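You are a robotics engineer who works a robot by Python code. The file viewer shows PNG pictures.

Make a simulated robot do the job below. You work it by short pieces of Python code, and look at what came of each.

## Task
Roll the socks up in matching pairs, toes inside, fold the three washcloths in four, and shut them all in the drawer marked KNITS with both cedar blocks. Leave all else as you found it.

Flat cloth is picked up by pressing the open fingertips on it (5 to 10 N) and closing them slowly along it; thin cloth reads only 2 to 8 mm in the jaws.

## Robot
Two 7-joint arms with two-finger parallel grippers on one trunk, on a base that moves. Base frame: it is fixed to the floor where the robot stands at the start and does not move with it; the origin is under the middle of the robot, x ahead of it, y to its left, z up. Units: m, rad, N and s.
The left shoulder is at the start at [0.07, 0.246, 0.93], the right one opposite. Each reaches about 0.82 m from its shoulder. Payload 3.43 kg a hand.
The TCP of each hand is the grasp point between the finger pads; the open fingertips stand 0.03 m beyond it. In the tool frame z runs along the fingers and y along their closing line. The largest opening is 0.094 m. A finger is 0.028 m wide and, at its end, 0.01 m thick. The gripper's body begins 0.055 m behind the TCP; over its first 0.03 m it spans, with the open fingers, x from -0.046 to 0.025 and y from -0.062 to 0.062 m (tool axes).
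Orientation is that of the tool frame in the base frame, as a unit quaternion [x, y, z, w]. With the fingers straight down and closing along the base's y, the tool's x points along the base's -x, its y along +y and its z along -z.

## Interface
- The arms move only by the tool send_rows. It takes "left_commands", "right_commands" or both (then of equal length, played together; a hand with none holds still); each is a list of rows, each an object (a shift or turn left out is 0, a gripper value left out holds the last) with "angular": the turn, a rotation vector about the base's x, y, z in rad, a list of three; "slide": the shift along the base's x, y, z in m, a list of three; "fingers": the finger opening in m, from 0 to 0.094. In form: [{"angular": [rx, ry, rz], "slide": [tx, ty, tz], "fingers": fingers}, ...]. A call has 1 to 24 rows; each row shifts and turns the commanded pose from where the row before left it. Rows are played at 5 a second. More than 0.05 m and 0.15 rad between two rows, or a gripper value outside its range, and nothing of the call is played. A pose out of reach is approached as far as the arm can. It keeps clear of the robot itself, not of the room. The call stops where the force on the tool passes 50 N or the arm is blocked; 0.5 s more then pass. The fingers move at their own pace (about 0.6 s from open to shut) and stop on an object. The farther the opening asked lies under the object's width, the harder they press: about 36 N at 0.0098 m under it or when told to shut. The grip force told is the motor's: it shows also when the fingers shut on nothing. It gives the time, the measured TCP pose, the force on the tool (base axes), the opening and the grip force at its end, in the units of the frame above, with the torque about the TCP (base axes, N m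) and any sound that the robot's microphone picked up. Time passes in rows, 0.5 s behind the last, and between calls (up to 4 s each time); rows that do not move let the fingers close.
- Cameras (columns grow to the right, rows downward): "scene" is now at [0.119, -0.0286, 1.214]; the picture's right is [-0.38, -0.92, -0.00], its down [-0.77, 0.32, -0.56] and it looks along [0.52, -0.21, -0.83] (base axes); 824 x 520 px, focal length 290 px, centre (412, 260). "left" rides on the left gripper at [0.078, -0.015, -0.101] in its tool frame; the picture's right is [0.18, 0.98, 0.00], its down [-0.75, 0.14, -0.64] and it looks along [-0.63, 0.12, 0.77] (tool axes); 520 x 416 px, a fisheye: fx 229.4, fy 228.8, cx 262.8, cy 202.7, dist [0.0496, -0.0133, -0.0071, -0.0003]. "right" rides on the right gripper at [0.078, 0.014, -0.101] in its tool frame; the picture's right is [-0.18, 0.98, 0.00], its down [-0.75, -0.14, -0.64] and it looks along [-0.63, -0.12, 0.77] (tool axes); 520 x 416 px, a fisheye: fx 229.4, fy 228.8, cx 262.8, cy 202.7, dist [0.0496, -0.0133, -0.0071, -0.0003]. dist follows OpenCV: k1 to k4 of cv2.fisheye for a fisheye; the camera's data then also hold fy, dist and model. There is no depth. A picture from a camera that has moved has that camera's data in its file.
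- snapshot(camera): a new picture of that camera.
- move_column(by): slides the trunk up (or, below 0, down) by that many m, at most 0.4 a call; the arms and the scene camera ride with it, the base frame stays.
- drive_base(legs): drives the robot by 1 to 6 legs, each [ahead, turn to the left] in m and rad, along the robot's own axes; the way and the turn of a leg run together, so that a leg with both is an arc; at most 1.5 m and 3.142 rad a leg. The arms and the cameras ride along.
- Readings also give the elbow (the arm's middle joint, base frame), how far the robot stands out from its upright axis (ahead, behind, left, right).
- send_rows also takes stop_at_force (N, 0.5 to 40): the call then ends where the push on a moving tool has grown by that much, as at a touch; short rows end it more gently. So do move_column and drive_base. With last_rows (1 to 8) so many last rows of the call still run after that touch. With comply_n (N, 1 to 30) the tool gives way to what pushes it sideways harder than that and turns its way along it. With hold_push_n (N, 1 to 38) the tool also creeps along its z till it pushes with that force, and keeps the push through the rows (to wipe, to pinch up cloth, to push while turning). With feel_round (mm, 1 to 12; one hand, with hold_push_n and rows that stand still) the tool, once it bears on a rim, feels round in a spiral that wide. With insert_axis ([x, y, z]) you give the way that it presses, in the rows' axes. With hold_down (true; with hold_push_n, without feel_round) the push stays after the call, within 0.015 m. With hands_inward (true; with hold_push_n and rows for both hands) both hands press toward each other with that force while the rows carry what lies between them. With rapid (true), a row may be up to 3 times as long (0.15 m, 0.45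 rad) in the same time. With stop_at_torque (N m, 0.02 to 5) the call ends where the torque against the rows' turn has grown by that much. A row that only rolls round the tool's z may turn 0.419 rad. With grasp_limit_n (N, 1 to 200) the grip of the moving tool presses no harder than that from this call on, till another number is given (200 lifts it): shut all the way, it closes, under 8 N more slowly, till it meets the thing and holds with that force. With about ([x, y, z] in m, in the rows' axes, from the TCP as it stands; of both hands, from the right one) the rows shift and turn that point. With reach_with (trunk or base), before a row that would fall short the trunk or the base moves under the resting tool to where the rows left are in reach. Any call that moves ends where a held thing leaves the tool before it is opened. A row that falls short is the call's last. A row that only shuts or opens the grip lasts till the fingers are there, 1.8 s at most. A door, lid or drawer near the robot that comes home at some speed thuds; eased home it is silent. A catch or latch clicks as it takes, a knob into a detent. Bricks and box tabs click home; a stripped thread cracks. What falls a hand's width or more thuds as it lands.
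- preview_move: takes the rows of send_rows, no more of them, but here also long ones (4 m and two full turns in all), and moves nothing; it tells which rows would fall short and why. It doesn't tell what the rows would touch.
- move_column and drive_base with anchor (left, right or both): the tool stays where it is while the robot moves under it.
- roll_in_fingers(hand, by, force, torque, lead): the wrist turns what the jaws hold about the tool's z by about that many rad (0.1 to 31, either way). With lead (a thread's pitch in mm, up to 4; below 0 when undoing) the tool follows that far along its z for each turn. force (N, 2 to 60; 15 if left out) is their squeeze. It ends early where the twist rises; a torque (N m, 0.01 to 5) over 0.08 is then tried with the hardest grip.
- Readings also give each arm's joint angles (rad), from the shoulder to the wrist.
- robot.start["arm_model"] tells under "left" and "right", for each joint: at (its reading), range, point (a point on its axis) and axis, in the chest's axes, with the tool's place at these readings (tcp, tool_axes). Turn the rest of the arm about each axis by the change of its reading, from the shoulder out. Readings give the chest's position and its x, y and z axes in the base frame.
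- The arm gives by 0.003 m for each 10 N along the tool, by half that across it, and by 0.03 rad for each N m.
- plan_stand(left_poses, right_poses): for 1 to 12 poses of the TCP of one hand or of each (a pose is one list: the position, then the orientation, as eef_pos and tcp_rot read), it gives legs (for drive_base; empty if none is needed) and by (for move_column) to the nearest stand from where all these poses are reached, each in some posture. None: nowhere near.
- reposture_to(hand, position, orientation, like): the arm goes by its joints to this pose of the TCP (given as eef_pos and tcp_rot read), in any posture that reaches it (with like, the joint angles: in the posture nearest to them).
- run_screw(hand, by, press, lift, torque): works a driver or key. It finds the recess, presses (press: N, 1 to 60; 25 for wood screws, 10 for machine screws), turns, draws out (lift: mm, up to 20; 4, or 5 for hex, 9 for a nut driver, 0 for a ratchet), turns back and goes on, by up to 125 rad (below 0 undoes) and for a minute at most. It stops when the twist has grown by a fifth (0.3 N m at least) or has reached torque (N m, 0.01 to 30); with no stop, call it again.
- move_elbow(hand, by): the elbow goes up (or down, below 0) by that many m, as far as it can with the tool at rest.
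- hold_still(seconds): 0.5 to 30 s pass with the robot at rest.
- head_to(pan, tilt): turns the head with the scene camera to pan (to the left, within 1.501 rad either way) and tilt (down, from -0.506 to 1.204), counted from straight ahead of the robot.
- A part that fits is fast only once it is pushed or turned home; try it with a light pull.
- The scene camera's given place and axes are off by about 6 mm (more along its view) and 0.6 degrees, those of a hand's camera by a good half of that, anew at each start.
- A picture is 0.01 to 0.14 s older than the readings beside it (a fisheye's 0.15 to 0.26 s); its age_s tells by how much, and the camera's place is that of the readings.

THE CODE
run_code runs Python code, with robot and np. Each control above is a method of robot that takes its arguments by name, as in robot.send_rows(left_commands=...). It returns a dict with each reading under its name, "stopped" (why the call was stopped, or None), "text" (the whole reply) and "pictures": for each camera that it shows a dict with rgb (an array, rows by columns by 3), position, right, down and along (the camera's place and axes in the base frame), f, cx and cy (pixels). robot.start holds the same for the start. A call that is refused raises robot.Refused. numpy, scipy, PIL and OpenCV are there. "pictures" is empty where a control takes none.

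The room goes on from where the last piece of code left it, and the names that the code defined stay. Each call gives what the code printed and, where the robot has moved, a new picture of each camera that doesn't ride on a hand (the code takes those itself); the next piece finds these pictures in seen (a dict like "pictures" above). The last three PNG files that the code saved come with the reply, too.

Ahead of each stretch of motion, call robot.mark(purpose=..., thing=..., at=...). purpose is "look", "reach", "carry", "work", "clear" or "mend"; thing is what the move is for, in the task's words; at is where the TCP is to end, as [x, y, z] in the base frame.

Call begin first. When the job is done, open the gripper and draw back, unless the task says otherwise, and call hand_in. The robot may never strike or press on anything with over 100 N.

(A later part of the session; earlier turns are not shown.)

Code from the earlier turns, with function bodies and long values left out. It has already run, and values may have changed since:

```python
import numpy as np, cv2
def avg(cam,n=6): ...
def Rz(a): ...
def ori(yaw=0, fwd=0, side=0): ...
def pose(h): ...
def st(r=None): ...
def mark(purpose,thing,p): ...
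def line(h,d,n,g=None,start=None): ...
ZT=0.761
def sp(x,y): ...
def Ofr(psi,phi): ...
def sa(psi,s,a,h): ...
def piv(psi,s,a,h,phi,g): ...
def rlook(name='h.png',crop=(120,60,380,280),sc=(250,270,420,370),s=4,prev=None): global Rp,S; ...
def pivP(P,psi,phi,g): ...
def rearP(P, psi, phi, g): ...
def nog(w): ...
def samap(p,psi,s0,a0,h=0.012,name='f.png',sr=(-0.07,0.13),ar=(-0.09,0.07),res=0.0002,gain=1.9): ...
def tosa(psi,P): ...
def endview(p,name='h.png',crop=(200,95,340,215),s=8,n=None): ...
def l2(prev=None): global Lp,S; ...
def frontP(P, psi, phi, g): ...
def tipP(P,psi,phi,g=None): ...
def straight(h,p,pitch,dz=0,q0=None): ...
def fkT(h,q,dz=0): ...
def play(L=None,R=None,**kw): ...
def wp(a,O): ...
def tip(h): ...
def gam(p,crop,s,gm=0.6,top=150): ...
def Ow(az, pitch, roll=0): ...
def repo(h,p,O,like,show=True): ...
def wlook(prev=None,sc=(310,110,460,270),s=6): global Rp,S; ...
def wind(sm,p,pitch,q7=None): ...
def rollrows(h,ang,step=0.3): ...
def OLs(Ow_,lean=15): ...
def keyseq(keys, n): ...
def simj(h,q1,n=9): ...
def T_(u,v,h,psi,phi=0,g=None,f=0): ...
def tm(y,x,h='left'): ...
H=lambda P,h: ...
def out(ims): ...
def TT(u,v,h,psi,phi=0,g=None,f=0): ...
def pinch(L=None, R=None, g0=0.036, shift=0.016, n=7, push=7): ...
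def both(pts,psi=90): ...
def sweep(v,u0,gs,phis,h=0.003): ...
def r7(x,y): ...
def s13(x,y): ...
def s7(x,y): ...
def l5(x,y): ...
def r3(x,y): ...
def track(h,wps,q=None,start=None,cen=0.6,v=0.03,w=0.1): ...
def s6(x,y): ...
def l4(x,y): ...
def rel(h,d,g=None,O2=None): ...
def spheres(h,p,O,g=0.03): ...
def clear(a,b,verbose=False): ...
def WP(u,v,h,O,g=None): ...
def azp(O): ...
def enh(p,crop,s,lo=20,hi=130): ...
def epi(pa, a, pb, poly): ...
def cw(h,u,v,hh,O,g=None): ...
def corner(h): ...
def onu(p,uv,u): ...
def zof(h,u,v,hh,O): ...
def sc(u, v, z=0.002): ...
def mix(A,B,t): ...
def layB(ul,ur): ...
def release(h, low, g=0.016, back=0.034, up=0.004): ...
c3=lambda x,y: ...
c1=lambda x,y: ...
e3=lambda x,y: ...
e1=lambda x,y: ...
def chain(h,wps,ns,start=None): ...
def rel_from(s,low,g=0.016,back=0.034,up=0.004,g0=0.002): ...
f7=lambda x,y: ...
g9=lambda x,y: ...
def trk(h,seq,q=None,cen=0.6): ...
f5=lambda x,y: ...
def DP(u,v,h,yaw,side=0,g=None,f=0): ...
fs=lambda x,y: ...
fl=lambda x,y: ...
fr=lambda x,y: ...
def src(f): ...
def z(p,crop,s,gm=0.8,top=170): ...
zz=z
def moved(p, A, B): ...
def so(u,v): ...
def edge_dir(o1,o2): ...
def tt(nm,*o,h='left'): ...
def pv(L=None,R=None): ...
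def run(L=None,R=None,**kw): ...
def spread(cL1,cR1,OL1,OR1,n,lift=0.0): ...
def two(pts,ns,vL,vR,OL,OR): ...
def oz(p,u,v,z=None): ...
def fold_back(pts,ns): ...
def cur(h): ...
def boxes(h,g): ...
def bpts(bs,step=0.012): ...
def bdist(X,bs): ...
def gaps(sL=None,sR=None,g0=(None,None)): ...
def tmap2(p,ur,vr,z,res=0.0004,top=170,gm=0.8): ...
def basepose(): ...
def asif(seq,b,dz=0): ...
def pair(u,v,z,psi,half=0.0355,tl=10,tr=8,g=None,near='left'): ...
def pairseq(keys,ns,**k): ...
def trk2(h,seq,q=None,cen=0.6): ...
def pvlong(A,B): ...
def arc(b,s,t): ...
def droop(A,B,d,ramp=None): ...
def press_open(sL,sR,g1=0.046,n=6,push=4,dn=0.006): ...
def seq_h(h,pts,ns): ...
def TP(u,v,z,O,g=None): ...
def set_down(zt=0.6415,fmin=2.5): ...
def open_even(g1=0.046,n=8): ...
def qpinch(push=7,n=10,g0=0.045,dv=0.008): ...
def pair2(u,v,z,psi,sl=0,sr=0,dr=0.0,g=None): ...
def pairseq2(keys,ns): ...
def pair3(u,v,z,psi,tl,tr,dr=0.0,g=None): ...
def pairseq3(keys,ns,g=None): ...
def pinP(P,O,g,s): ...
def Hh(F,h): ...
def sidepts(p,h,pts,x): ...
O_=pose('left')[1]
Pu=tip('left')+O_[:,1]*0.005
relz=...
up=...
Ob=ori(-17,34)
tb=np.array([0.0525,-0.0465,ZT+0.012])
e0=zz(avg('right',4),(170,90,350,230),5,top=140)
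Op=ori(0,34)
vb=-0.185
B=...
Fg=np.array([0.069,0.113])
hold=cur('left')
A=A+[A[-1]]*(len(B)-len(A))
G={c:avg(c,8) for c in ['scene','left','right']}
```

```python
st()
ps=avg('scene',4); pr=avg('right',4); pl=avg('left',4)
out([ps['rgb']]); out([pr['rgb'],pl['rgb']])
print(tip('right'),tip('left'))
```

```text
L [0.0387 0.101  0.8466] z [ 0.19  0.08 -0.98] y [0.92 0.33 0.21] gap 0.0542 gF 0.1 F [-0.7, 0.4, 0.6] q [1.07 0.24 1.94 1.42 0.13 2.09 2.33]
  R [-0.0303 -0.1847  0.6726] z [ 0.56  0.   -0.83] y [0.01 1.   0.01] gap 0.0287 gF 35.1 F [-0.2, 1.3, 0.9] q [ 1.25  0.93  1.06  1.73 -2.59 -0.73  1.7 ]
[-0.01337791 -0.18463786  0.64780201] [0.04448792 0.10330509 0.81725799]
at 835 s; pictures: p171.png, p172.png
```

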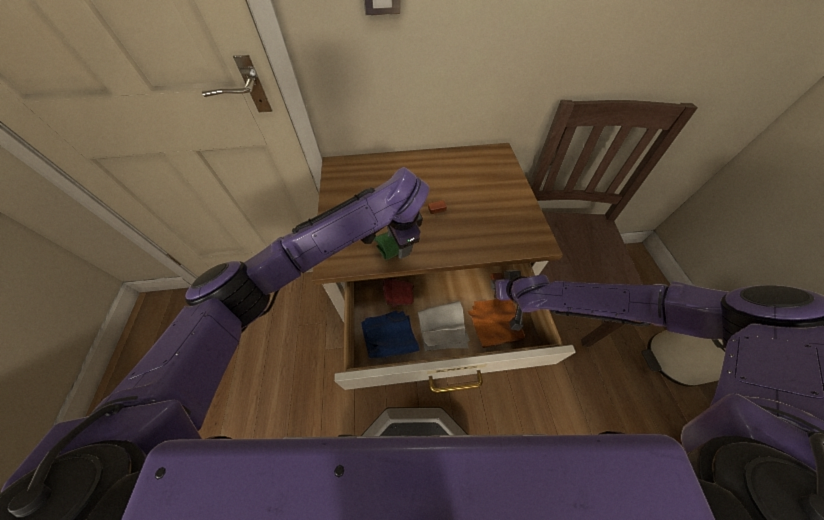

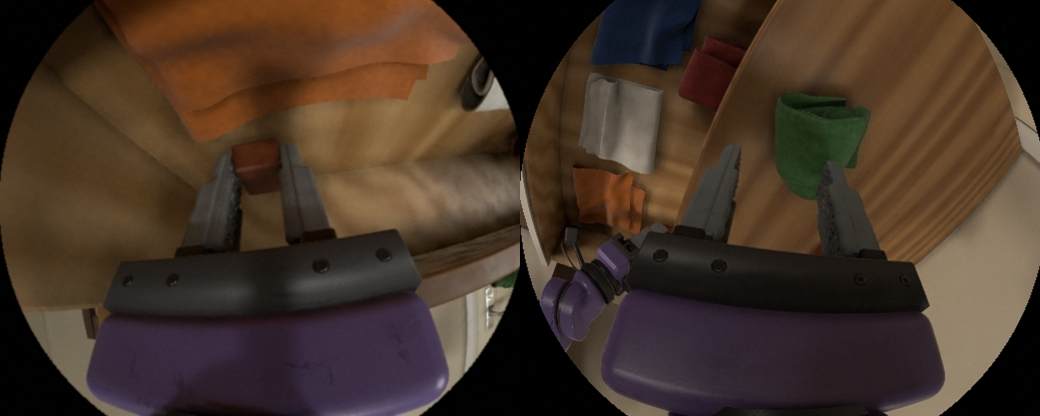

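```python
O0=ori(0,34); vb=-0.1846
out([zz(ps,(400,180,480,240),10)])
print([oz(ps,*so(x,y),ZT+0.02) for x,y in [(429,207),(445,205)]])
O8=ori(8,34)
B1=np.array([0.20,-0.024])
hov=np.array([B1[0],B1[1],ZT+0.012])-0.06*O8[:,2]
seqR=chain('right',[TP(-0.0134,vb,0.648,O0,0.045),TP(-0.017,vb,0.664,O0,0.045),TP(-0.052,vb,0.705,O0,0.045),TP(-0.058,vb+0.01,0.76,O0,0.05),TP(-0.04,vb+0.025,0.80,ori(1,34),0.055),TP(0.0,-0.13,0.825,ori(3,34),0.06),TP(*hov,O8,0.07)],[1,1,2,2,1,2,5])
print(hov,pv(R=seqR)); print(gaps(sR=seqR))
```

```text
[array([1.982e-01, 7.000e-04, 7.810e-01]), array([ 0.2011, -0.0476,  0.781 ])]
[ 0.14491037 -0.03174234  0.7954764 ] right hand would fall short: row 7, 8, 9, 10, 11, 12, 13, 14 (row 7: joint 5 at its end (1 is at the shoulder); short by 0.016 m and 0.314 rad; another posture of the arm reaches the last pose; with reach_with the robot looks for a place from which the rows are in reach)
{'hands': (0.025, 13), 'Rfront': (0.015, 3), 'Rrwall': (0.008, 0), 'Redge': (-0.005, 13)}
at 835 s; pictures: scene, p173.png
```

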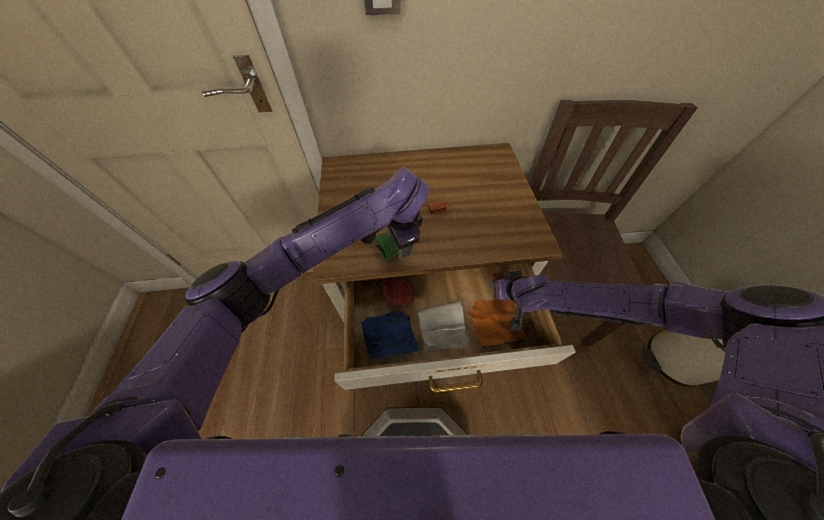

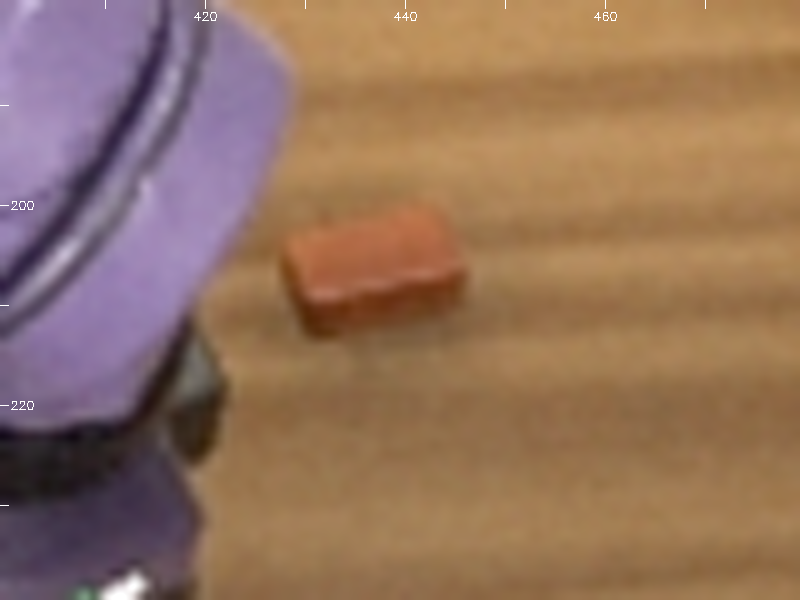

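```python
print(ori(0,34).round(2)); print(ori(8,34).round(2)); print(pose('right')[1].round(2)); print(O8.round(2), hov)
```

```text
[[-0.37  0.    0.93]
 [ 0.    1.    0.  ]
 [-0.93  0.   -0.37]]
[[-0.37 -0.14  0.92]
 [-0.05  0.99  0.13]
 [-0.93  0.   -0.37]]
[[-0.83  0.01  0.56]
 [ 0.01  1.    0.  ]
 [-0.56  0.01 -0.83]]
[[-0.37 -0.14  0.92]
 [-0.05  0.99  0.13]
 [-0.93  0.   -0.37]] [ 0.14491037 -0.03174234  0.7954764 ]
at 835 s; pictures: none, as the robot has not moved
```

```python
O0=np.diag([-1.,1.,-1.]); print(ori(0,34).round(3), pose('right')[1].round(3))
import types
used=set()
def names(co):
    s=set(co.co_names)
    for c in co.co_consts:
        if isinstance(c,types.CodeType): s|=names(c)
    return s
for k,fn in list(globals().items()):
    if isinstance(fn,types.FunctionType) and fn.__globals__ is globals():
        for nm in names(fn.__code__):
            if nm in globals() and not isinstance(globals()[nm],(types.FunctionType,types.ModuleType,type)): used.add(nm)
print(sorted(used))
OB0=ori(0,34); OB8=ori(8,34)
cs=np.array([oz(ps,*so(x,y),ZT+0.022) for x,y in [(428,203.2),(442.8,199.6),(446,205.7),(430.8,209.6)]]); print(cs,cs.mean(0))
BK1=np.array([0.20,-0.024])
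hovB=np.array([BK1[0],BK1[1],ZT+0.012])-0.06*OB8[:,2]
seqR=chain('right',[TP(-0.0134,vb,0.648,OB0,0.045),TP(-0.017,vb,0.664,OB0,0.045),TP(-0.052,vb,0.705,OB0,0.045),TP(-0.058,vb+0.01,0.76,OB0,0.05),TP(-0.04,vb+0.025,0.80,ori(1,34),0.055),TP(0.0,-0.13,0.825,ori(3,34),0.06),TP(*hovB,OB8,0.07)],[1,1,2,2,1,2,5])
print(hovB,pv(R=seqR)); print(gaps(sR=seqR))
```

```text
[[-0.829  0.     0.559]
 [ 0.     1.     0.   ]
 [-0.559  0.    -0.829]] [[-0.827  0.007  0.563]
 [ 0.01   1.     0.001]
 [-0.563  0.007 -0.827]]
['AM', 'CL', 'CR', 'HALF', 'KW', 'Lp', 'MM', 'NP', 'O0', 'OLa', 'OLb', 'ORb', 'PT', 'ROOM', 'RT', 'RT_', 'Rp', 'S', 'SOFF', 'ST', 'T0', 'YAW', 'ZF', 'ZT', 'r_', 'robot', 'vl', 'vr', 'x']
[[ 0.2118  0.0018  0.783 ]
 [ 0.2216 -0.0442  0.783 ]
 [ 0.1961 -0.0495  0.783 ]
 [ 0.1856 -0.0028  0.783 ]] [ 0.203775 -0.023675  0.783   ]
[ 0.16677495 -0.02866948  0.82274225] every row is in reach
{'hands': (0.03, 13), 'Rfront': (0.015, 3), 'Rrwall': (0.008, 0), 'Redge': (0.019, 0)}
at 835 s; pictures: scene
```

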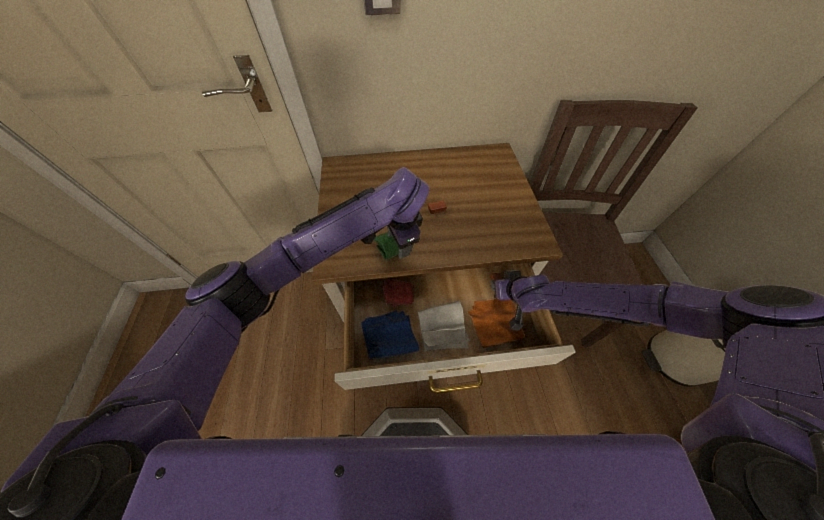

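```python
OB1=ori(11,34); BK1=np.array([0.202,-0.024])
hovB=np.array([BK1[0],BK1[1],ZT+0.012])-0.06*OB1[:,2]
s1=chain('right',[TP(-0.0134,vb,0.648,OB0,0.045),TP(-0.017,vb,0.664,OB0,0.045),TP(-0.052,vb,0.705,OB0,0.045),TP(-0.058,vb+0.01,0.76,OB0,0.05)],[1,1,2,2])
mark('clear','cedar block',s1[-1][0]); r=run(R=s1)
pr1=avg('right',2)
s2=chain('right',[TP(-0.04,vb+0.025,0.80,ori(1,34),0.055),TP(0.0,-0.13,0.825,ori(4,34),0.06),TP(*hovB,OB1,0.07)],[1,2,5])
print(gaps(sR=s2))
mark('reach','cedar block',s2[-1][0]); r=run(R=s2)
pr=avg('right',4); out([pr1['rgb'],pr['rgb']])
out([tmap2(pr,(0.15,0.26),(-0.08,0.04),ZT+0.022,0.0002)])
```

```text
["right joints allow a turn about the tool's z of: [1.571, -5.585]"]
  L [0.0387 0.1009 0.8466] z [ 0.19  0.08 -0.98] y [0.92 0.33 0.21] gap 0.0542 gF 0.0 F [-0.5, 0.8, 0.2] q [1.07 0.24 1.94 1.42 0.13 2.1  2.33]
  R [-0.0744 -0.1748  0.7846] z [ 0.56  0.   -0.83] y [-0.  1. -0.] gap 0.0508 gF 0.0 F [-0.3, 1.0, -0.1] q [ 1.47  1.21  1.07  2.16 -2.34 -0.99  1.57]
{'hands': (0.037, 7), 'Redge': (0.051, 1)}
["right joints allow a turn about the tool's z of: [1.92, -4.014]"]
  L [0.0378 0.101  0.8465] z [ 0.19  0.08 -0.98] y [0.92 0.33 0.21] gap 0.0542 gF 0.1 F [-0.9, -0.8, 0.6] q [1.06 0.24 1.96 1.42 0.1  2.11 2.31]
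  R [ 0.1526 -0.0323  0.8482] z [ 0.55  0.11 -0.83] y [-0.19  0.98 -0.  ] gap 0.0699 gF 0.1 F [0.2, 1.1, -0.9] q [ 1.52  0.42  1.29  1.27 -1.7  -0.92  1.01]
at 840 s; pictures: scene, p174.png, p175.png
```

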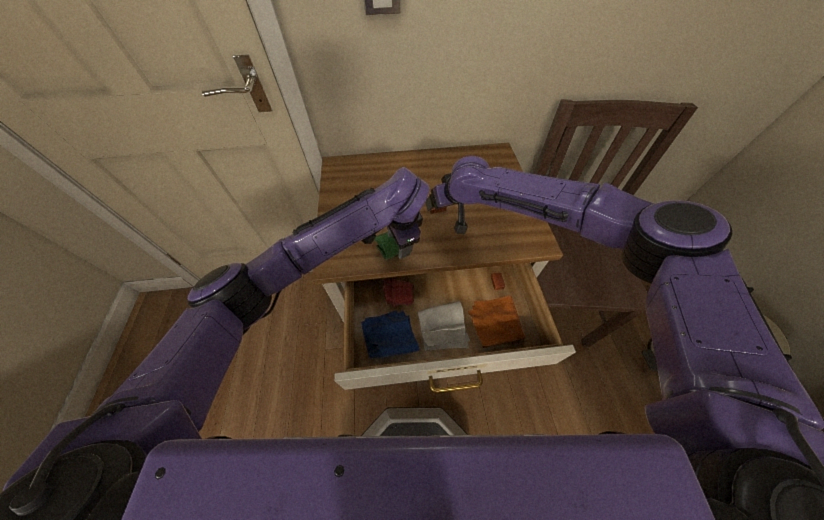

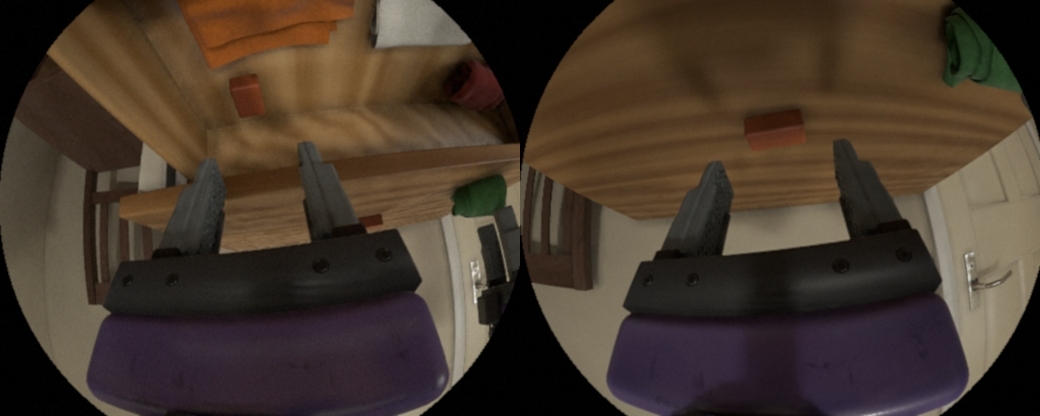

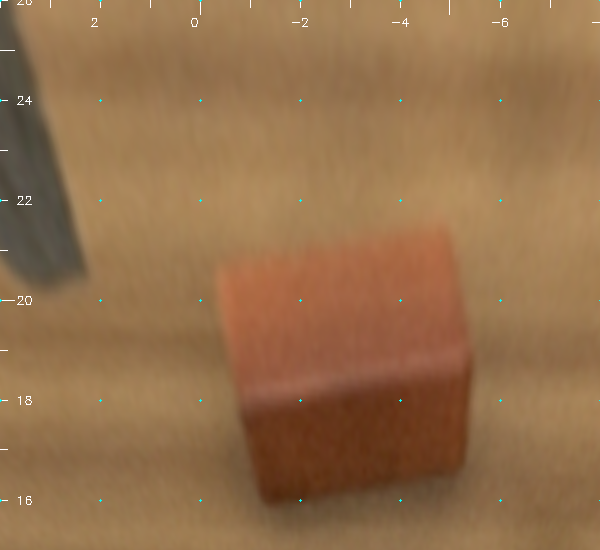

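```python
OB1=ori(10,34)
gp=np.array([0.203,-0.0255,ZT+0.0125])
s=chain('right',[TP(*(gp-0.012*OB1[:,2]),OB1,0.068),TP(*gp,OB1,0.066)],[2,1])
print(gaps(sR=s))
mark('reach','cedar block',s[-1][0]); r=run(R=s+[TP(*gp,OB1,0.038)])
pr=avg('right',3); out([pr['rgb']])
vb1=-0.105
carry=chain('right',[TP(0.19,-0.03,0.80,OB1),TP(0.10,-0.075,0.825,ori(6,34)),TP(0.0,vb1,0.82,ori(2,34)),TP(-0.04,vb1,0.80,OB0),TP(-0.06,vb1,0.76,OB0),TP(-0.054,vb1,0.705,OB0),TP(-0.018,vb1,0.662,OB0),TP(-0.015,vb1,0.6485,OB0)],[1,3,3,1,1,2,2,1])
print(pv(R=carry)); print(gaps(sR=carry))
```

```text
{'hands': (0.042, 0), 'Redge': (0.05, 2)}
["right joints allow a turn about the tool's z of: [2.094, -3.84]"]
  L [0.0382 0.1011 0.8463] z [ 0.19  0.08 -0.98] y [0.92 0.33 0.21] gap 0.0542 gF 0.0 F [-0.8, -0.2, 0.2] q [1.06 0.24 1.96 1.42 0.1  2.11 2.31]
  R [ 0.1865 -0.0298  0.7975] z [ 0.55  0.1  -0.83] y [-0.17  0.98 -0.  ] gap 0.0487 gF 35.9 F [0.0, 1.0, -0.1] q [ 1.41  0.25  1.28  0.94 -1.67 -0.8   0.85]
every row is in reach
{'hands': (0.044, 1), 'Rfront': (0.013, 10), 'Redge': (0.02, 13)}
at 841 s; pictures: scene, p176.png
```

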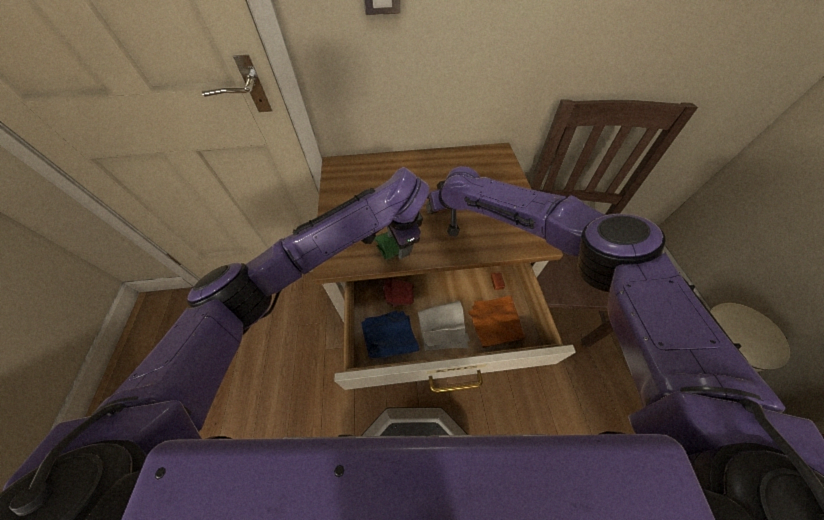

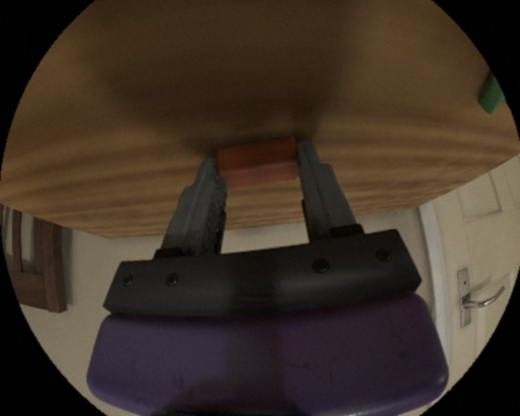

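```python
carry=chain('right',[TP(0.19,-0.03,0.80,OB1),TP(0.10,-0.075,0.825,ori(6,34)),TP(0.0,vb1,0.82,ori(2,34)),TP(-0.04,vb1,0.80,OB0),TP(-0.059,vb1,0.76,OB0),TP(-0.051,vb1,0.705,OB0),TP(-0.017,vb1,0.662,OB0),TP(-0.014,vb1,0.651,OB0),TP(-0.014,vb1,0.647,OB0)],[1,3,3,1,1,2,2,1,1])
print(gaps(sR=carry))
mark('carry','cedar block',carry[-1][0]); r=run(R=carry)
pr=avg('right',3); out([pr['rgb']]); print(tip('right'))
```

```text
{'hands': (0.044, 1), 'Rfront': (0.016, 10), 'Redge': (0.019, 13)}
["right joints allow a turn about the tool's z of: [2.094, -6.109]"]
  L [0.0381 0.1011 0.8465] z [ 0.19  0.08 -0.98] y [0.92 0.33 0.21] gap 0.0542 gF 0.0 F [-0.6, -0.6, 0.7] q [1.05 0.24 1.96 1.42 0.09 2.11 2.31]
  R [-0.0312 -0.1046  0.6724] z [ 0.56  0.   -0.83] y [-0.  1.  0.] gap 0.0487 gF 35.7 F [-0.3, 1.1, 0.6] q [ 1.24  0.75  1.06  1.74 -2.55 -0.92  1.87]
[-0.01435456 -0.10447577  0.64756147]
at 844 s; pictures: scene, p177.png
```

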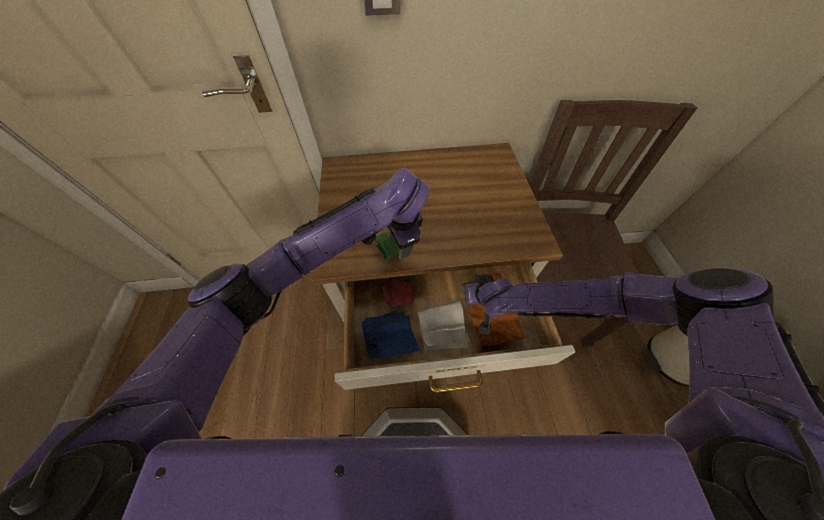

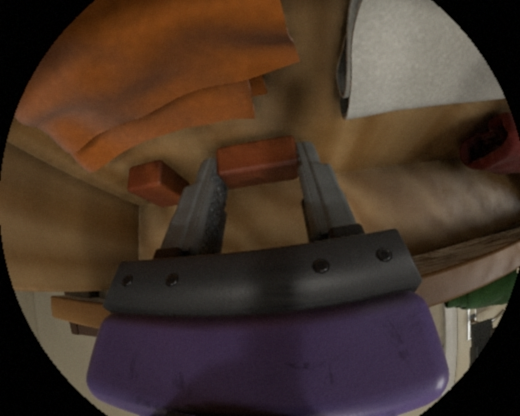

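```python
s=chain('right',[TP(-0.0143,vb1,0.6478,OB0,0.064),TP(-0.018,vb1,0.664,OB0,0.064),TP(-0.051,vb1,0.705,OB0,0.064),TP(-0.059,vb1-0.015,0.76,OB0,0.064),TP(-0.06,-0.17,0.815,ori(0,30),0.064),TP(-0.06,-0.23,0.845,ori(0,25),0.064)],[1,1,2,2,2,2])
print(gaps(sR=s))
mark('clear','cedar block',s[-1][0]); r=run(R=s)
pr=avg('right',3); pl=avg('left',5); out([pr['rgb'],pl['rgb']])
out([tmap2(pl,(0.0,0.16),(0.03,0.20),ZT+0.02,0.00025,top=130)])
```

```text
{'Rfront': (0.016, 3), 'Redge': (0.02, 0)}
["right joints allow a turn about the tool's z of: [1.745, -4.014]"]
  L [0.0382 0.1011 0.8463] z [ 0.19  0.08 -0.98] y [0.92 0.33 0.21] gap 0.0542 gF 0.0 F [-0.5, -0.2, 0.5] q [1.05 0.24 1.96 1.42 0.09 2.11 2.31]
  R [-0.0729 -0.2301  0.8721] z [ 0.42  0.   -0.91] y [-0.  1.  0.] gap 0.0638 gF 0.1 F [-0.6, 0.1, 0.1] q [ 1.78  1.39  1.09  2.17 -1.69 -1.17  1.12]
at 847 s; pictures: scene, p178.png, p179.png
```

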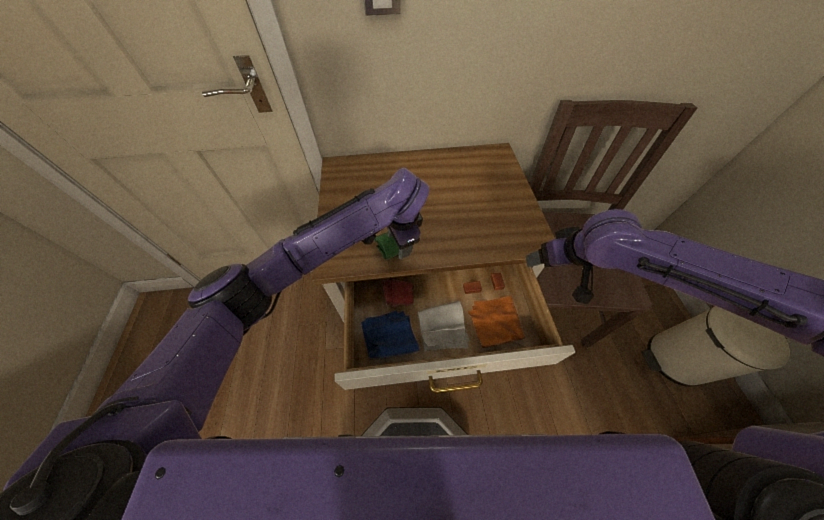

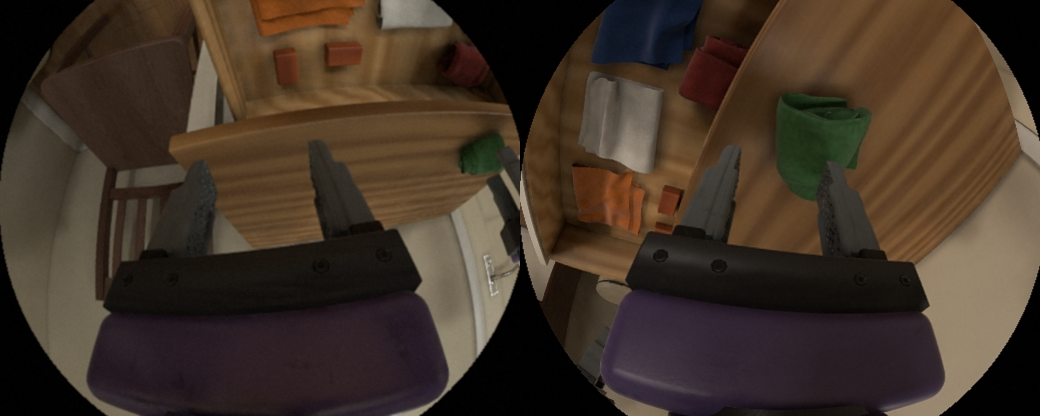

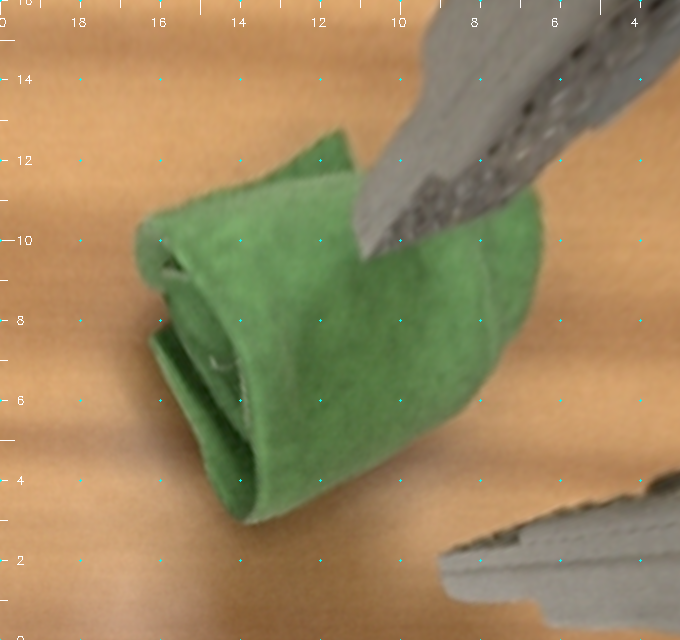

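```python
Fg=(0.0686,0.1205); yg=292
s=chain('left',[pinP(Hh(Fg,0.035),ori(yg,0,14),0.054,+1),pinP(Hh(Fg,0.0185),ori(yg,0,15),0.054,+1)],[1,2])
print(pv(L=s),gaps(sL=s))
mark('reach','green socks',s[-1][0]); r=run(L=s)
pl=avg('left',3); pr=avg('right',3); out([zz(pl,(150,40,420,260),3,top=130),zz(pr,(420,100,520,210),6,top=130)])
```

```text
every row is in reach {'Ledge': (0.002, 2)}
["left joints allow a turn about the tool's z of: [5.934, -1.047]"]
  L [0.0378 0.1075 0.8025] z [ 0.24  0.09 -0.97] y [0.9  0.36 0.26] gap 0.0542 gF 0.2 F [-1.6, -0.5, 1.7] q [0.96 0.24 1.95 1.41 0.03 2.01 2.4 ]
  R [-0.073  -0.2298  0.8721] z [ 0.42  0.   -0.91] y [-0.  1.  0.] gap 0.0638 gF 0.0 F [-0.5, 0.6, -0.4] q [ 1.78  1.39  1.09  2.17 -1.7  -1.17  1.13]
at 849 s; pictures: scene, p180.png
```

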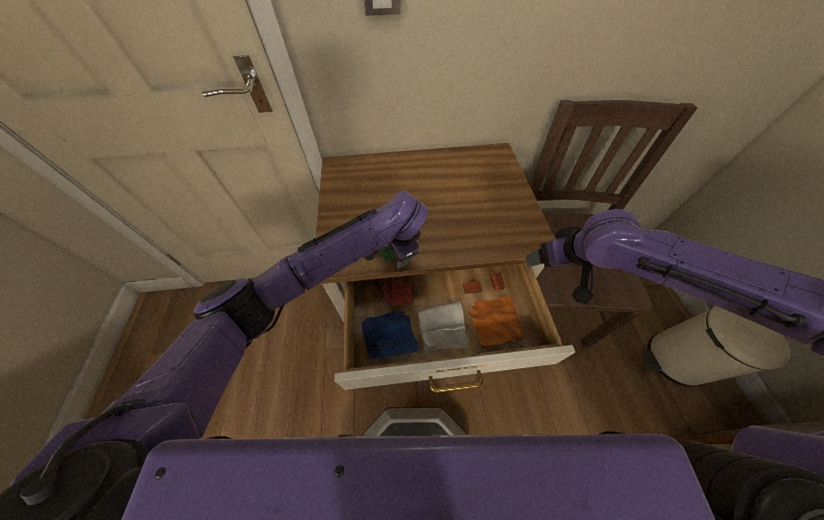

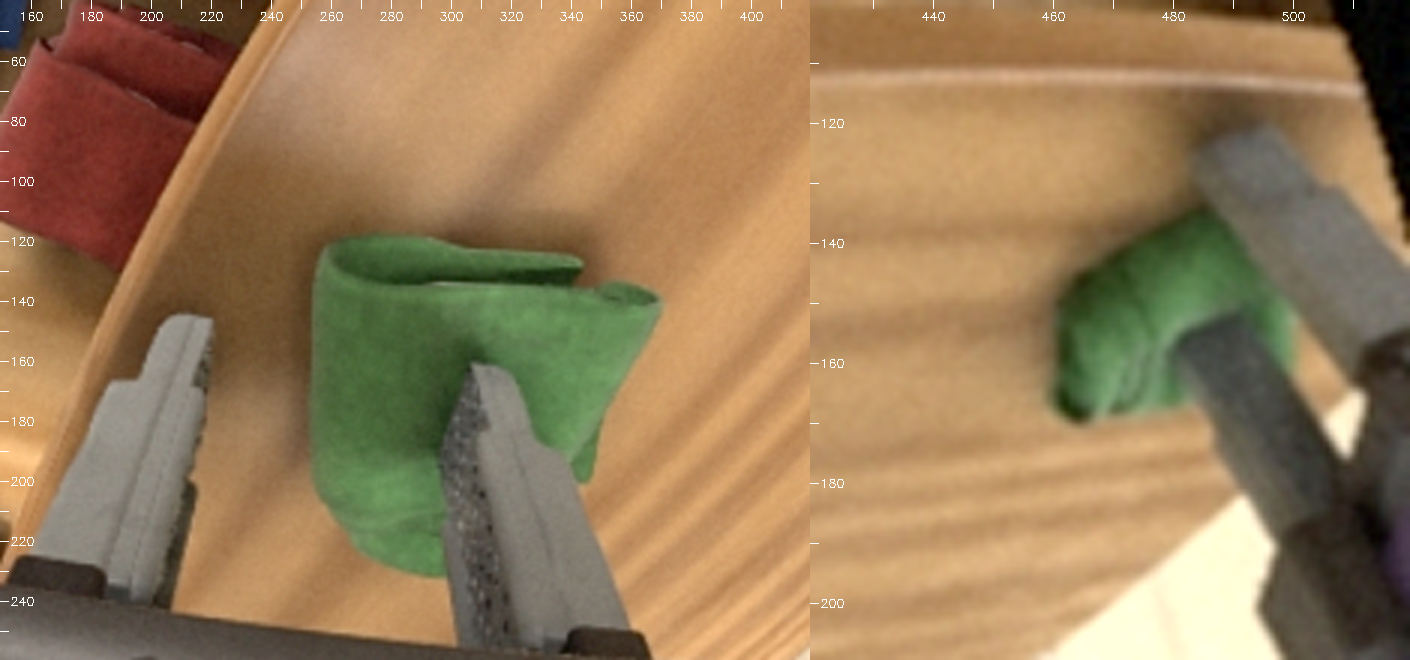

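```python
gl_=[0.046,0.038,0.031,0.024,0.017,0.011,0.007]; tl_=[17,20,24,28,30,30,30]
s=[pinP(Hh(Fg,0.0185),ori(yg,0,t),g,+1) for g,t in zip(gl_,tl_)]
print(pv(L=s),gaps(sL=s))
mark('reach','green socks',s[-1][0]); r=run(L=s)
pl=avg('left',3); pr=avg('right',3); out([zz(pl,(150,40,420,260),3,top=130),zz(pr,(420,100,520,210),6,top=130)])
```

```text
every row is in reach {'Ledge': (0.002, 2)}
["left joints allow a turn about the tool's z of: [6.283, -1.047]"]
  L [0.0512 0.1142 0.8035] z [ 0.46  0.19 -0.87] y [0.8  0.32 0.5 ] gap 0.0107 gF 15.7 F [-2.3, -0.6, 0.9] q [ 0.98  0.26  1.84  1.47 -0.17  1.97  2.52]
  R [-0.073  -0.23    0.8721] z [ 0.42  0.   -0.91] y [-0.  1.  0.] gap 0.0638 gF 0.1 F [-0.7, 0.5, -0.5] q [ 1.78  1.39  1.09  2.17 -1.69 -1.17  1.13]
at 850 s; pictures: scene, p181.png
```

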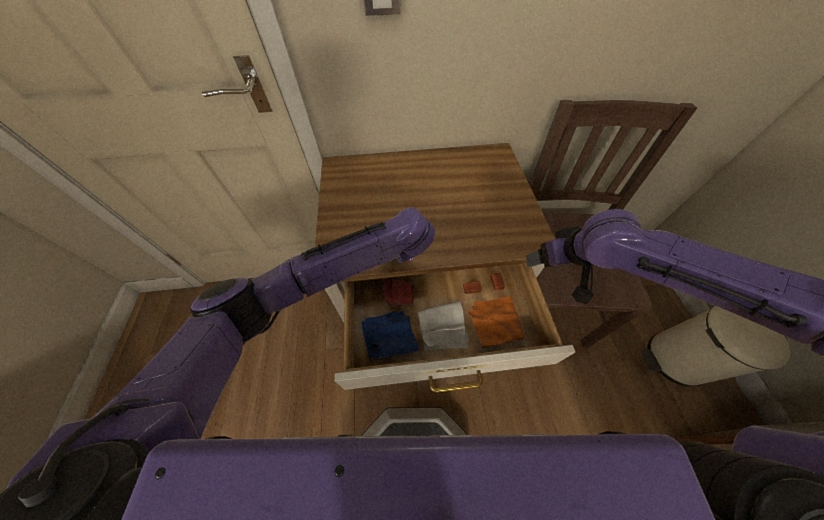

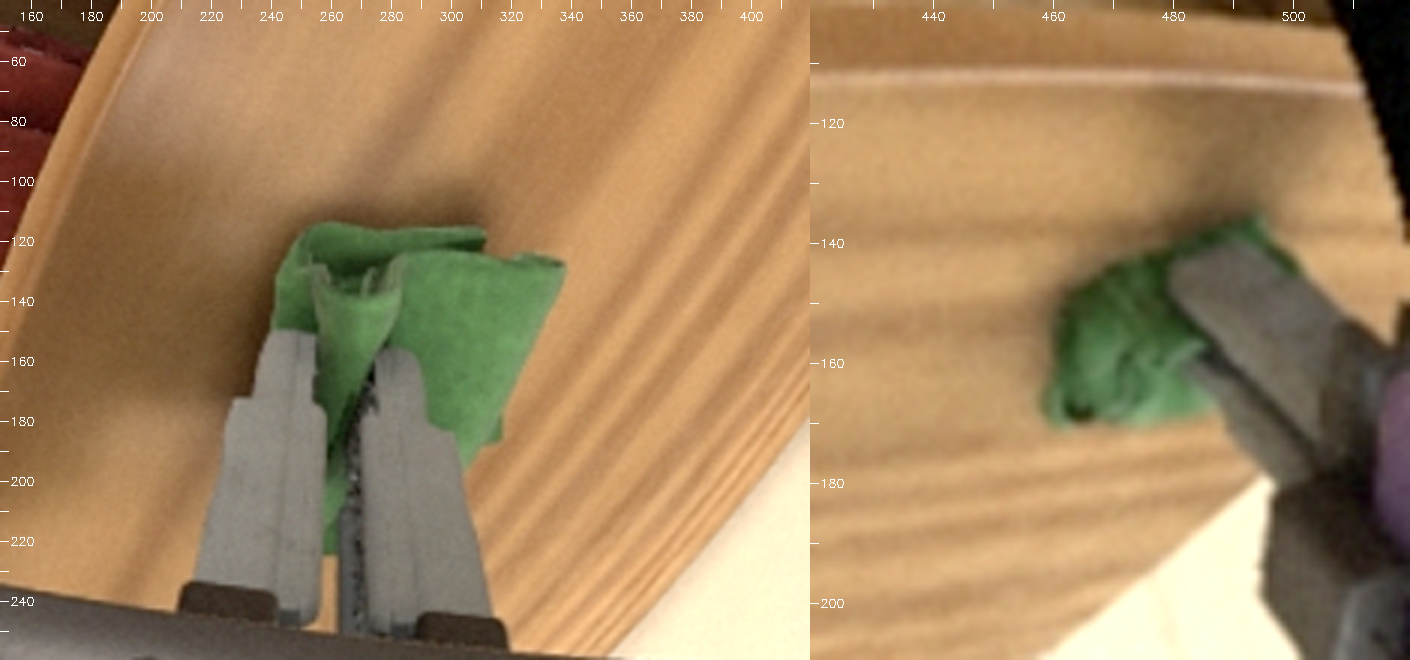

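```python
s=chain('left',[pinP(Hh(Fg,0.04),ori(290,0,38),0.007,+1),pinP(Hh((0.062,0.115),0.065),ori(284,0,47),0.007,+1),pinP(Hh((0.045,0.10),0.088),ori(277,0,53),0.007,+1)],[2,2,2])
s=[(a,b,None) for a,b,c in s]
print(pv(L=s),gaps(sL=s))
mark('carry','green socks',s[-1][0]); r=run(L=s)
pl=avg('left',3); pr=avg('right',3); out([zz(pl,(150,40,420,260),3,top=130),zz(pr,(400,90,520,210),5,top=130)])
```

```text
every row is in reach {'Ledge': (0.018, 0)}
["left joints allow a turn about the tool's z of: [5.76, -1.047]"]
  L [0.0194 0.0966 0.8637] z [ 0.79  0.1  -0.6 ] y [0.6  0.08 0.8 ] gap 0.0101 gF 14.4 F [-1.7, -0.1, -0.3] q [ 1.1   0.35  1.6   1.81 -0.49  2.03  2.56]
  R [-0.0728 -0.2299  0.872 ] z [ 0.42  0.   -0.91] y [-0.  1.  0.] gap 0.0638 gF 0.0 F [-0.6, 0.6, -0.4] q [ 1.78  1.39  1.09  2.17 -1.69 -1.17  1.13]
at 853 s; pictures: scene, p182.png
```

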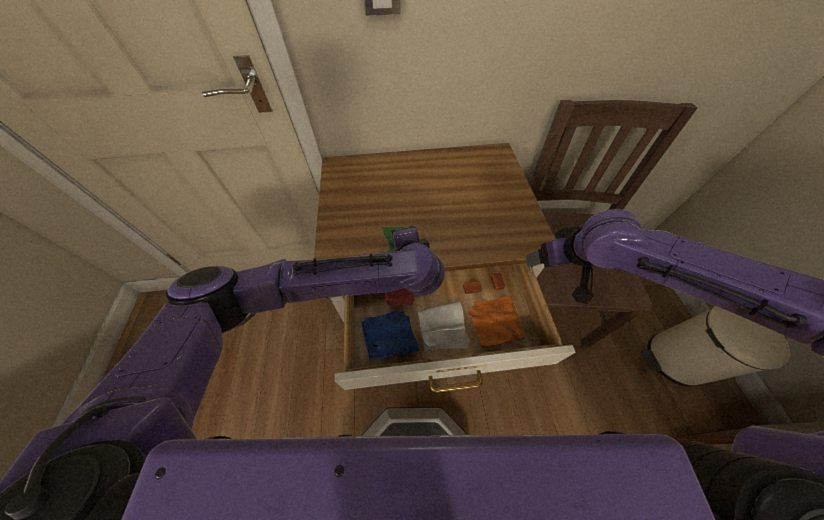

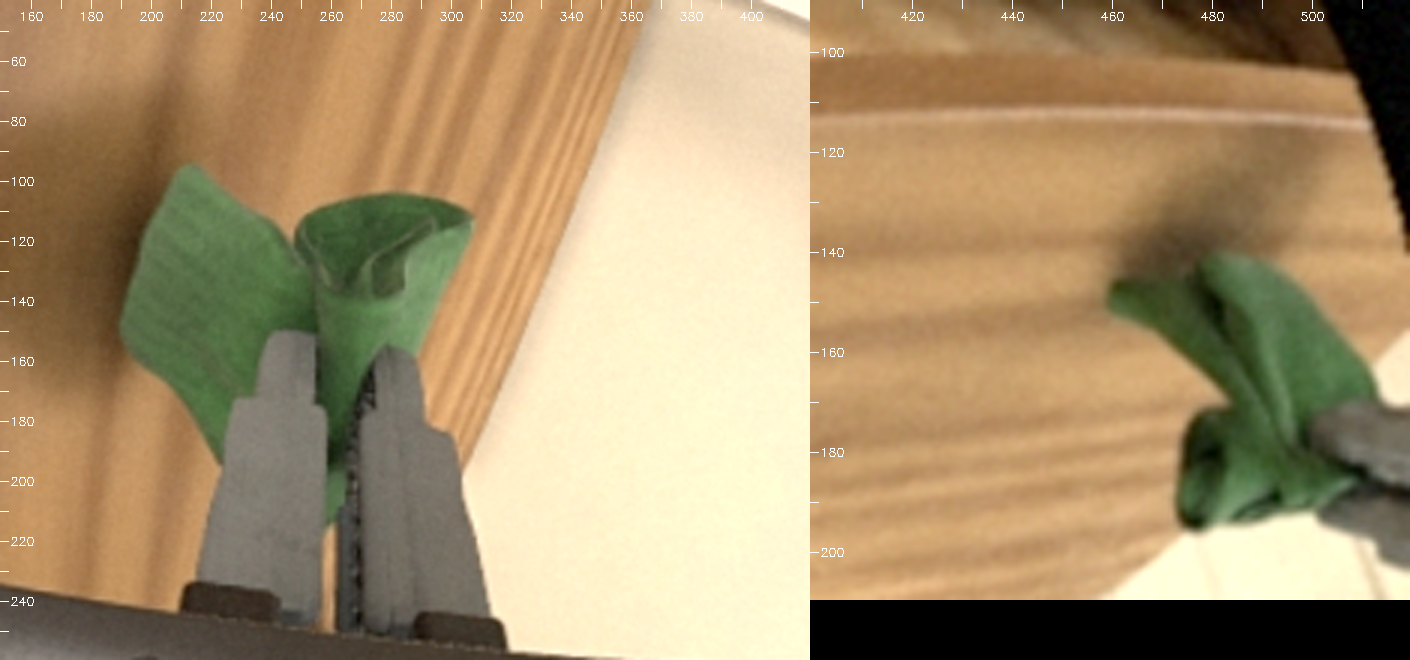

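```python
pl=avg('left',5); pr=avg('right',6); ps=avg('scene',5)
out([zz(pl,(160,70,340,250),5,top=130),zz(pr,(440,120,520,210),10,top=110)])
out([zz(ps,(360,205,440,275),10,top=120)])
print(tip('left'))
```

```text
[0.04317611 0.09964118 0.84563066]
at 853 s; pictures: p183.png, p184.png
```

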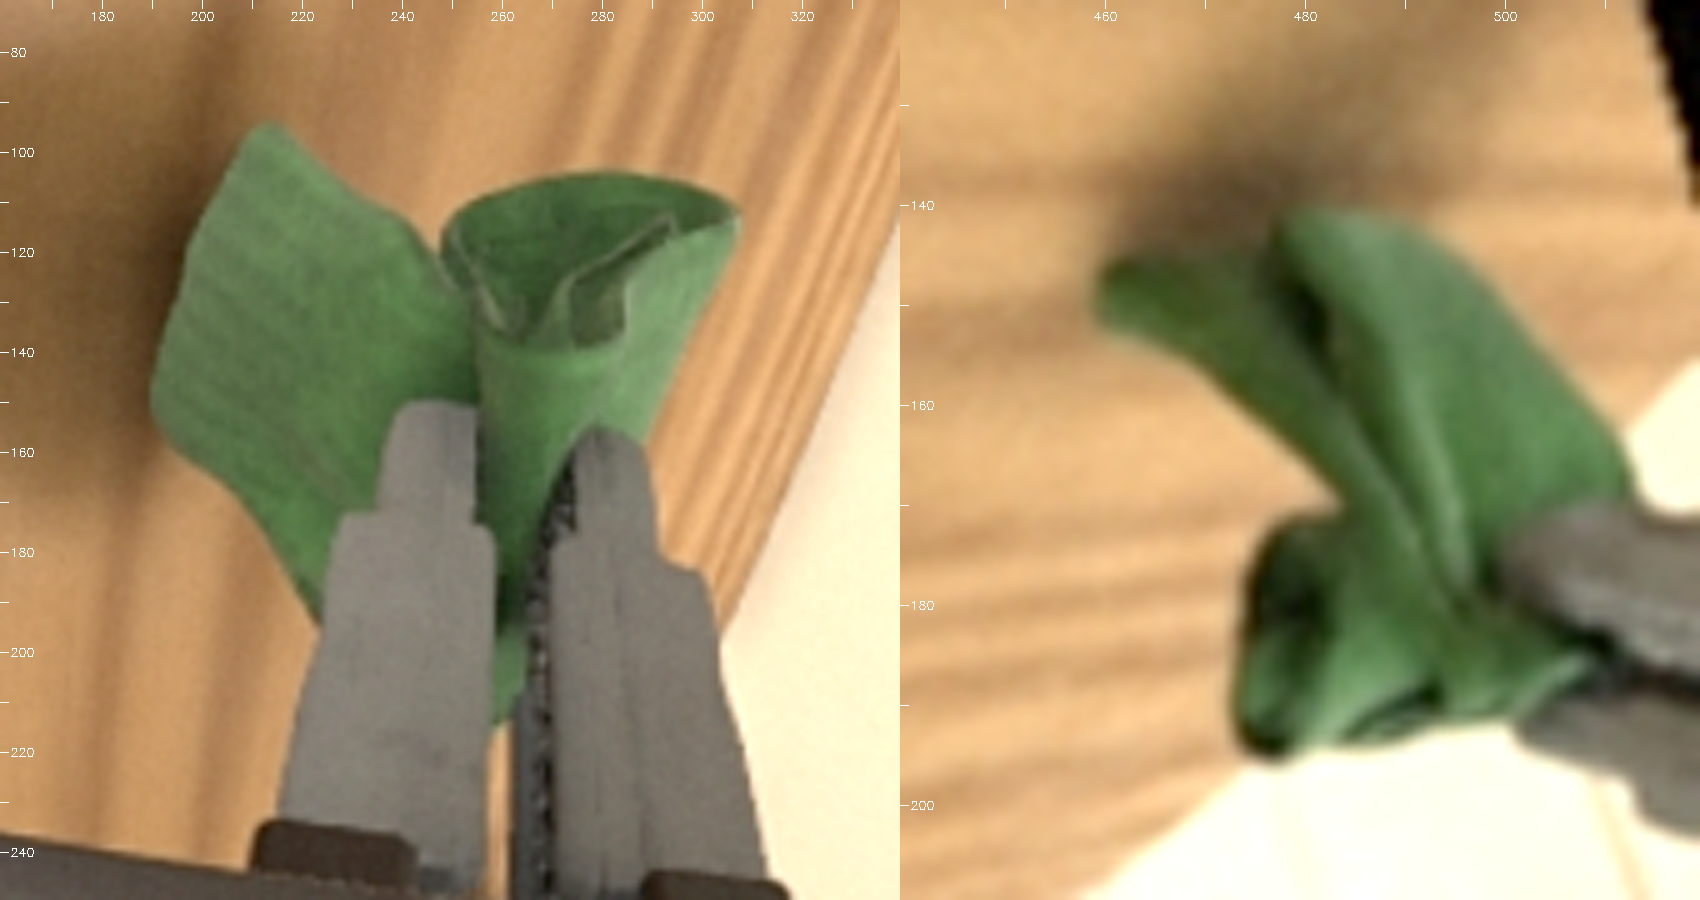

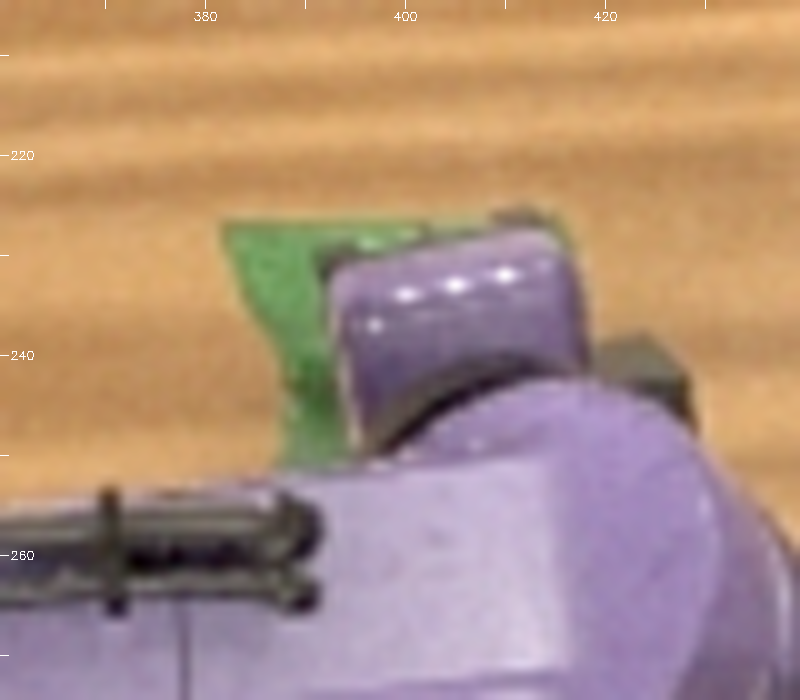

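```python
for nm,a,b in [('flap -v corner',(190,150),(460,148)),('flap +v corner',(213,94),(477,141)),('roll front +v',(307,112),None)]:
    if b: X=tt(nm,(pl,*a),(pr,*b)); print('   rel',(X-tip('left')).round(3))
X=tt('front +v',(pl,307,112),(ps,*so(381.5,226.5))); print('   rel',(X-tip('left')).round(3))
X=tt('front -v',(pr,477,195),(ps,*so(416,226))); print('   rel',(X-tip('left')).round(3))
```

```text
flap -v corner [0.0649 0.0686 0.7584] [0.0076, 0.0076] from other tip 0.335 tool [-0.033 -0.059  0.067]
   rel [ 0.022 -0.031 -0.087]
flap +v corner [0.0773 0.1256 0.75  ] [0.0023, 0.0023] from other tip 0.393 tool [ 0.022 -0.054  0.087]
   rel [ 0.034  0.026 -0.096]
front +v [0.0841 0.1395 0.8459] [0.0013, 0.0013] from other tip 0.396 tool [0.034 0.028 0.036]
   rel [0.041 0.04  0.   ]
front -v [0.0734 0.0557 0.846 ] [0.003, 0.003] from other tip 0.315 tool [-0.047  0.015  0.019]
   rel [ 0.03  -0.044  0.   ]
at 853 s; pictures: none, as the robot has not moved
```

```python
vg=0.003
s=chain('left',[TP(0.0,0.065,0.856,ori(274,0,52)),TP(-0.05,0.02,0.845,ori(272,0,50)),TP(-0.07,vg+0.003,0.81,ori(272,0,47)),TP(-0.068,vg,0.775,ori(272,0,44))],[2,3,2,2])
s_next=chain('left',[TP(-0.052,vg,0.742,ori(272,0,38)),TP(-0.028,vg,0.726,ori(272,0,40)),TP(-0.022,vg,0.70,ori(272,0,50)),TP(-0.036,vg,0.663,ori(272,0,53))],[2,2,2,2],start=s[-1])
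print(pv(L=s+s_next),gaps(sL=s+s_next))
```

```text
every row is in reach {'Lfront': (0.012, 16), 'Ledge': (0.011, 12)}
at 853 s; pictures: scene
```

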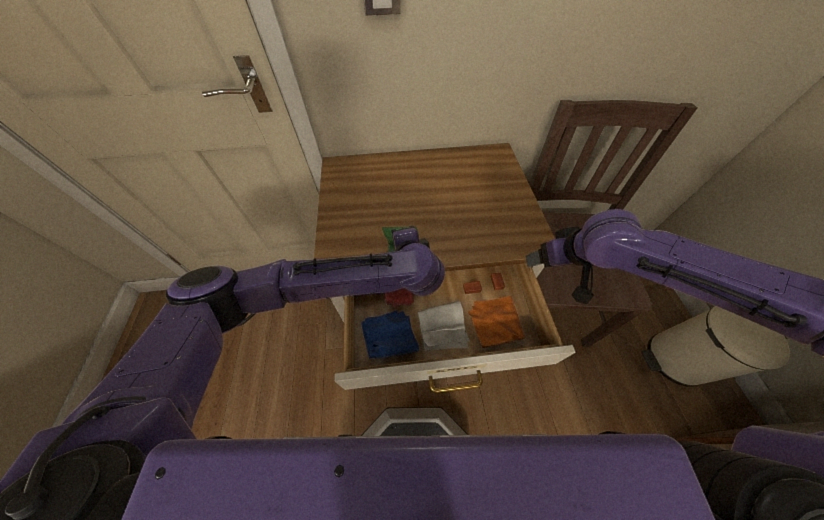

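```python
mark('carry','green socks',s[-1][0]); r=run(L=s)
pl=avg('left',4); pr=avg('right',5)
out([zz(pl,(130,20,400,260),3,top=110),zz(pr,(380,0,520,150),5,top=100)]); print(tip('left'))
```

```text
["left joints allow a turn about the tool's z of: [4.538, -0.873]"]
  L [-0.0884  0.0016  0.7971] z [ 0.7   0.03 -0.72] y [0.72 0.02 0.7 ] gap 0.0101 gF 13.9 F [-1.3, -0.4, 0.3] q [ 0.98  0.06  1.49  1.68 -0.51  2.1   2.61]
  R [-0.0729 -0.2302  0.8719] z [ 0.42  0.   -0.91] y [-0.  1.  0.] gap 0.0638 gF 0.0 F [-0.1, 0.4, 0.1] q [ 1.78  1.39  1.09  2.17 -1.69 -1.17  1.13]
[-0.06747071  0.002425    0.77560392]
at 856 s; pictures: scene, p185.png
```

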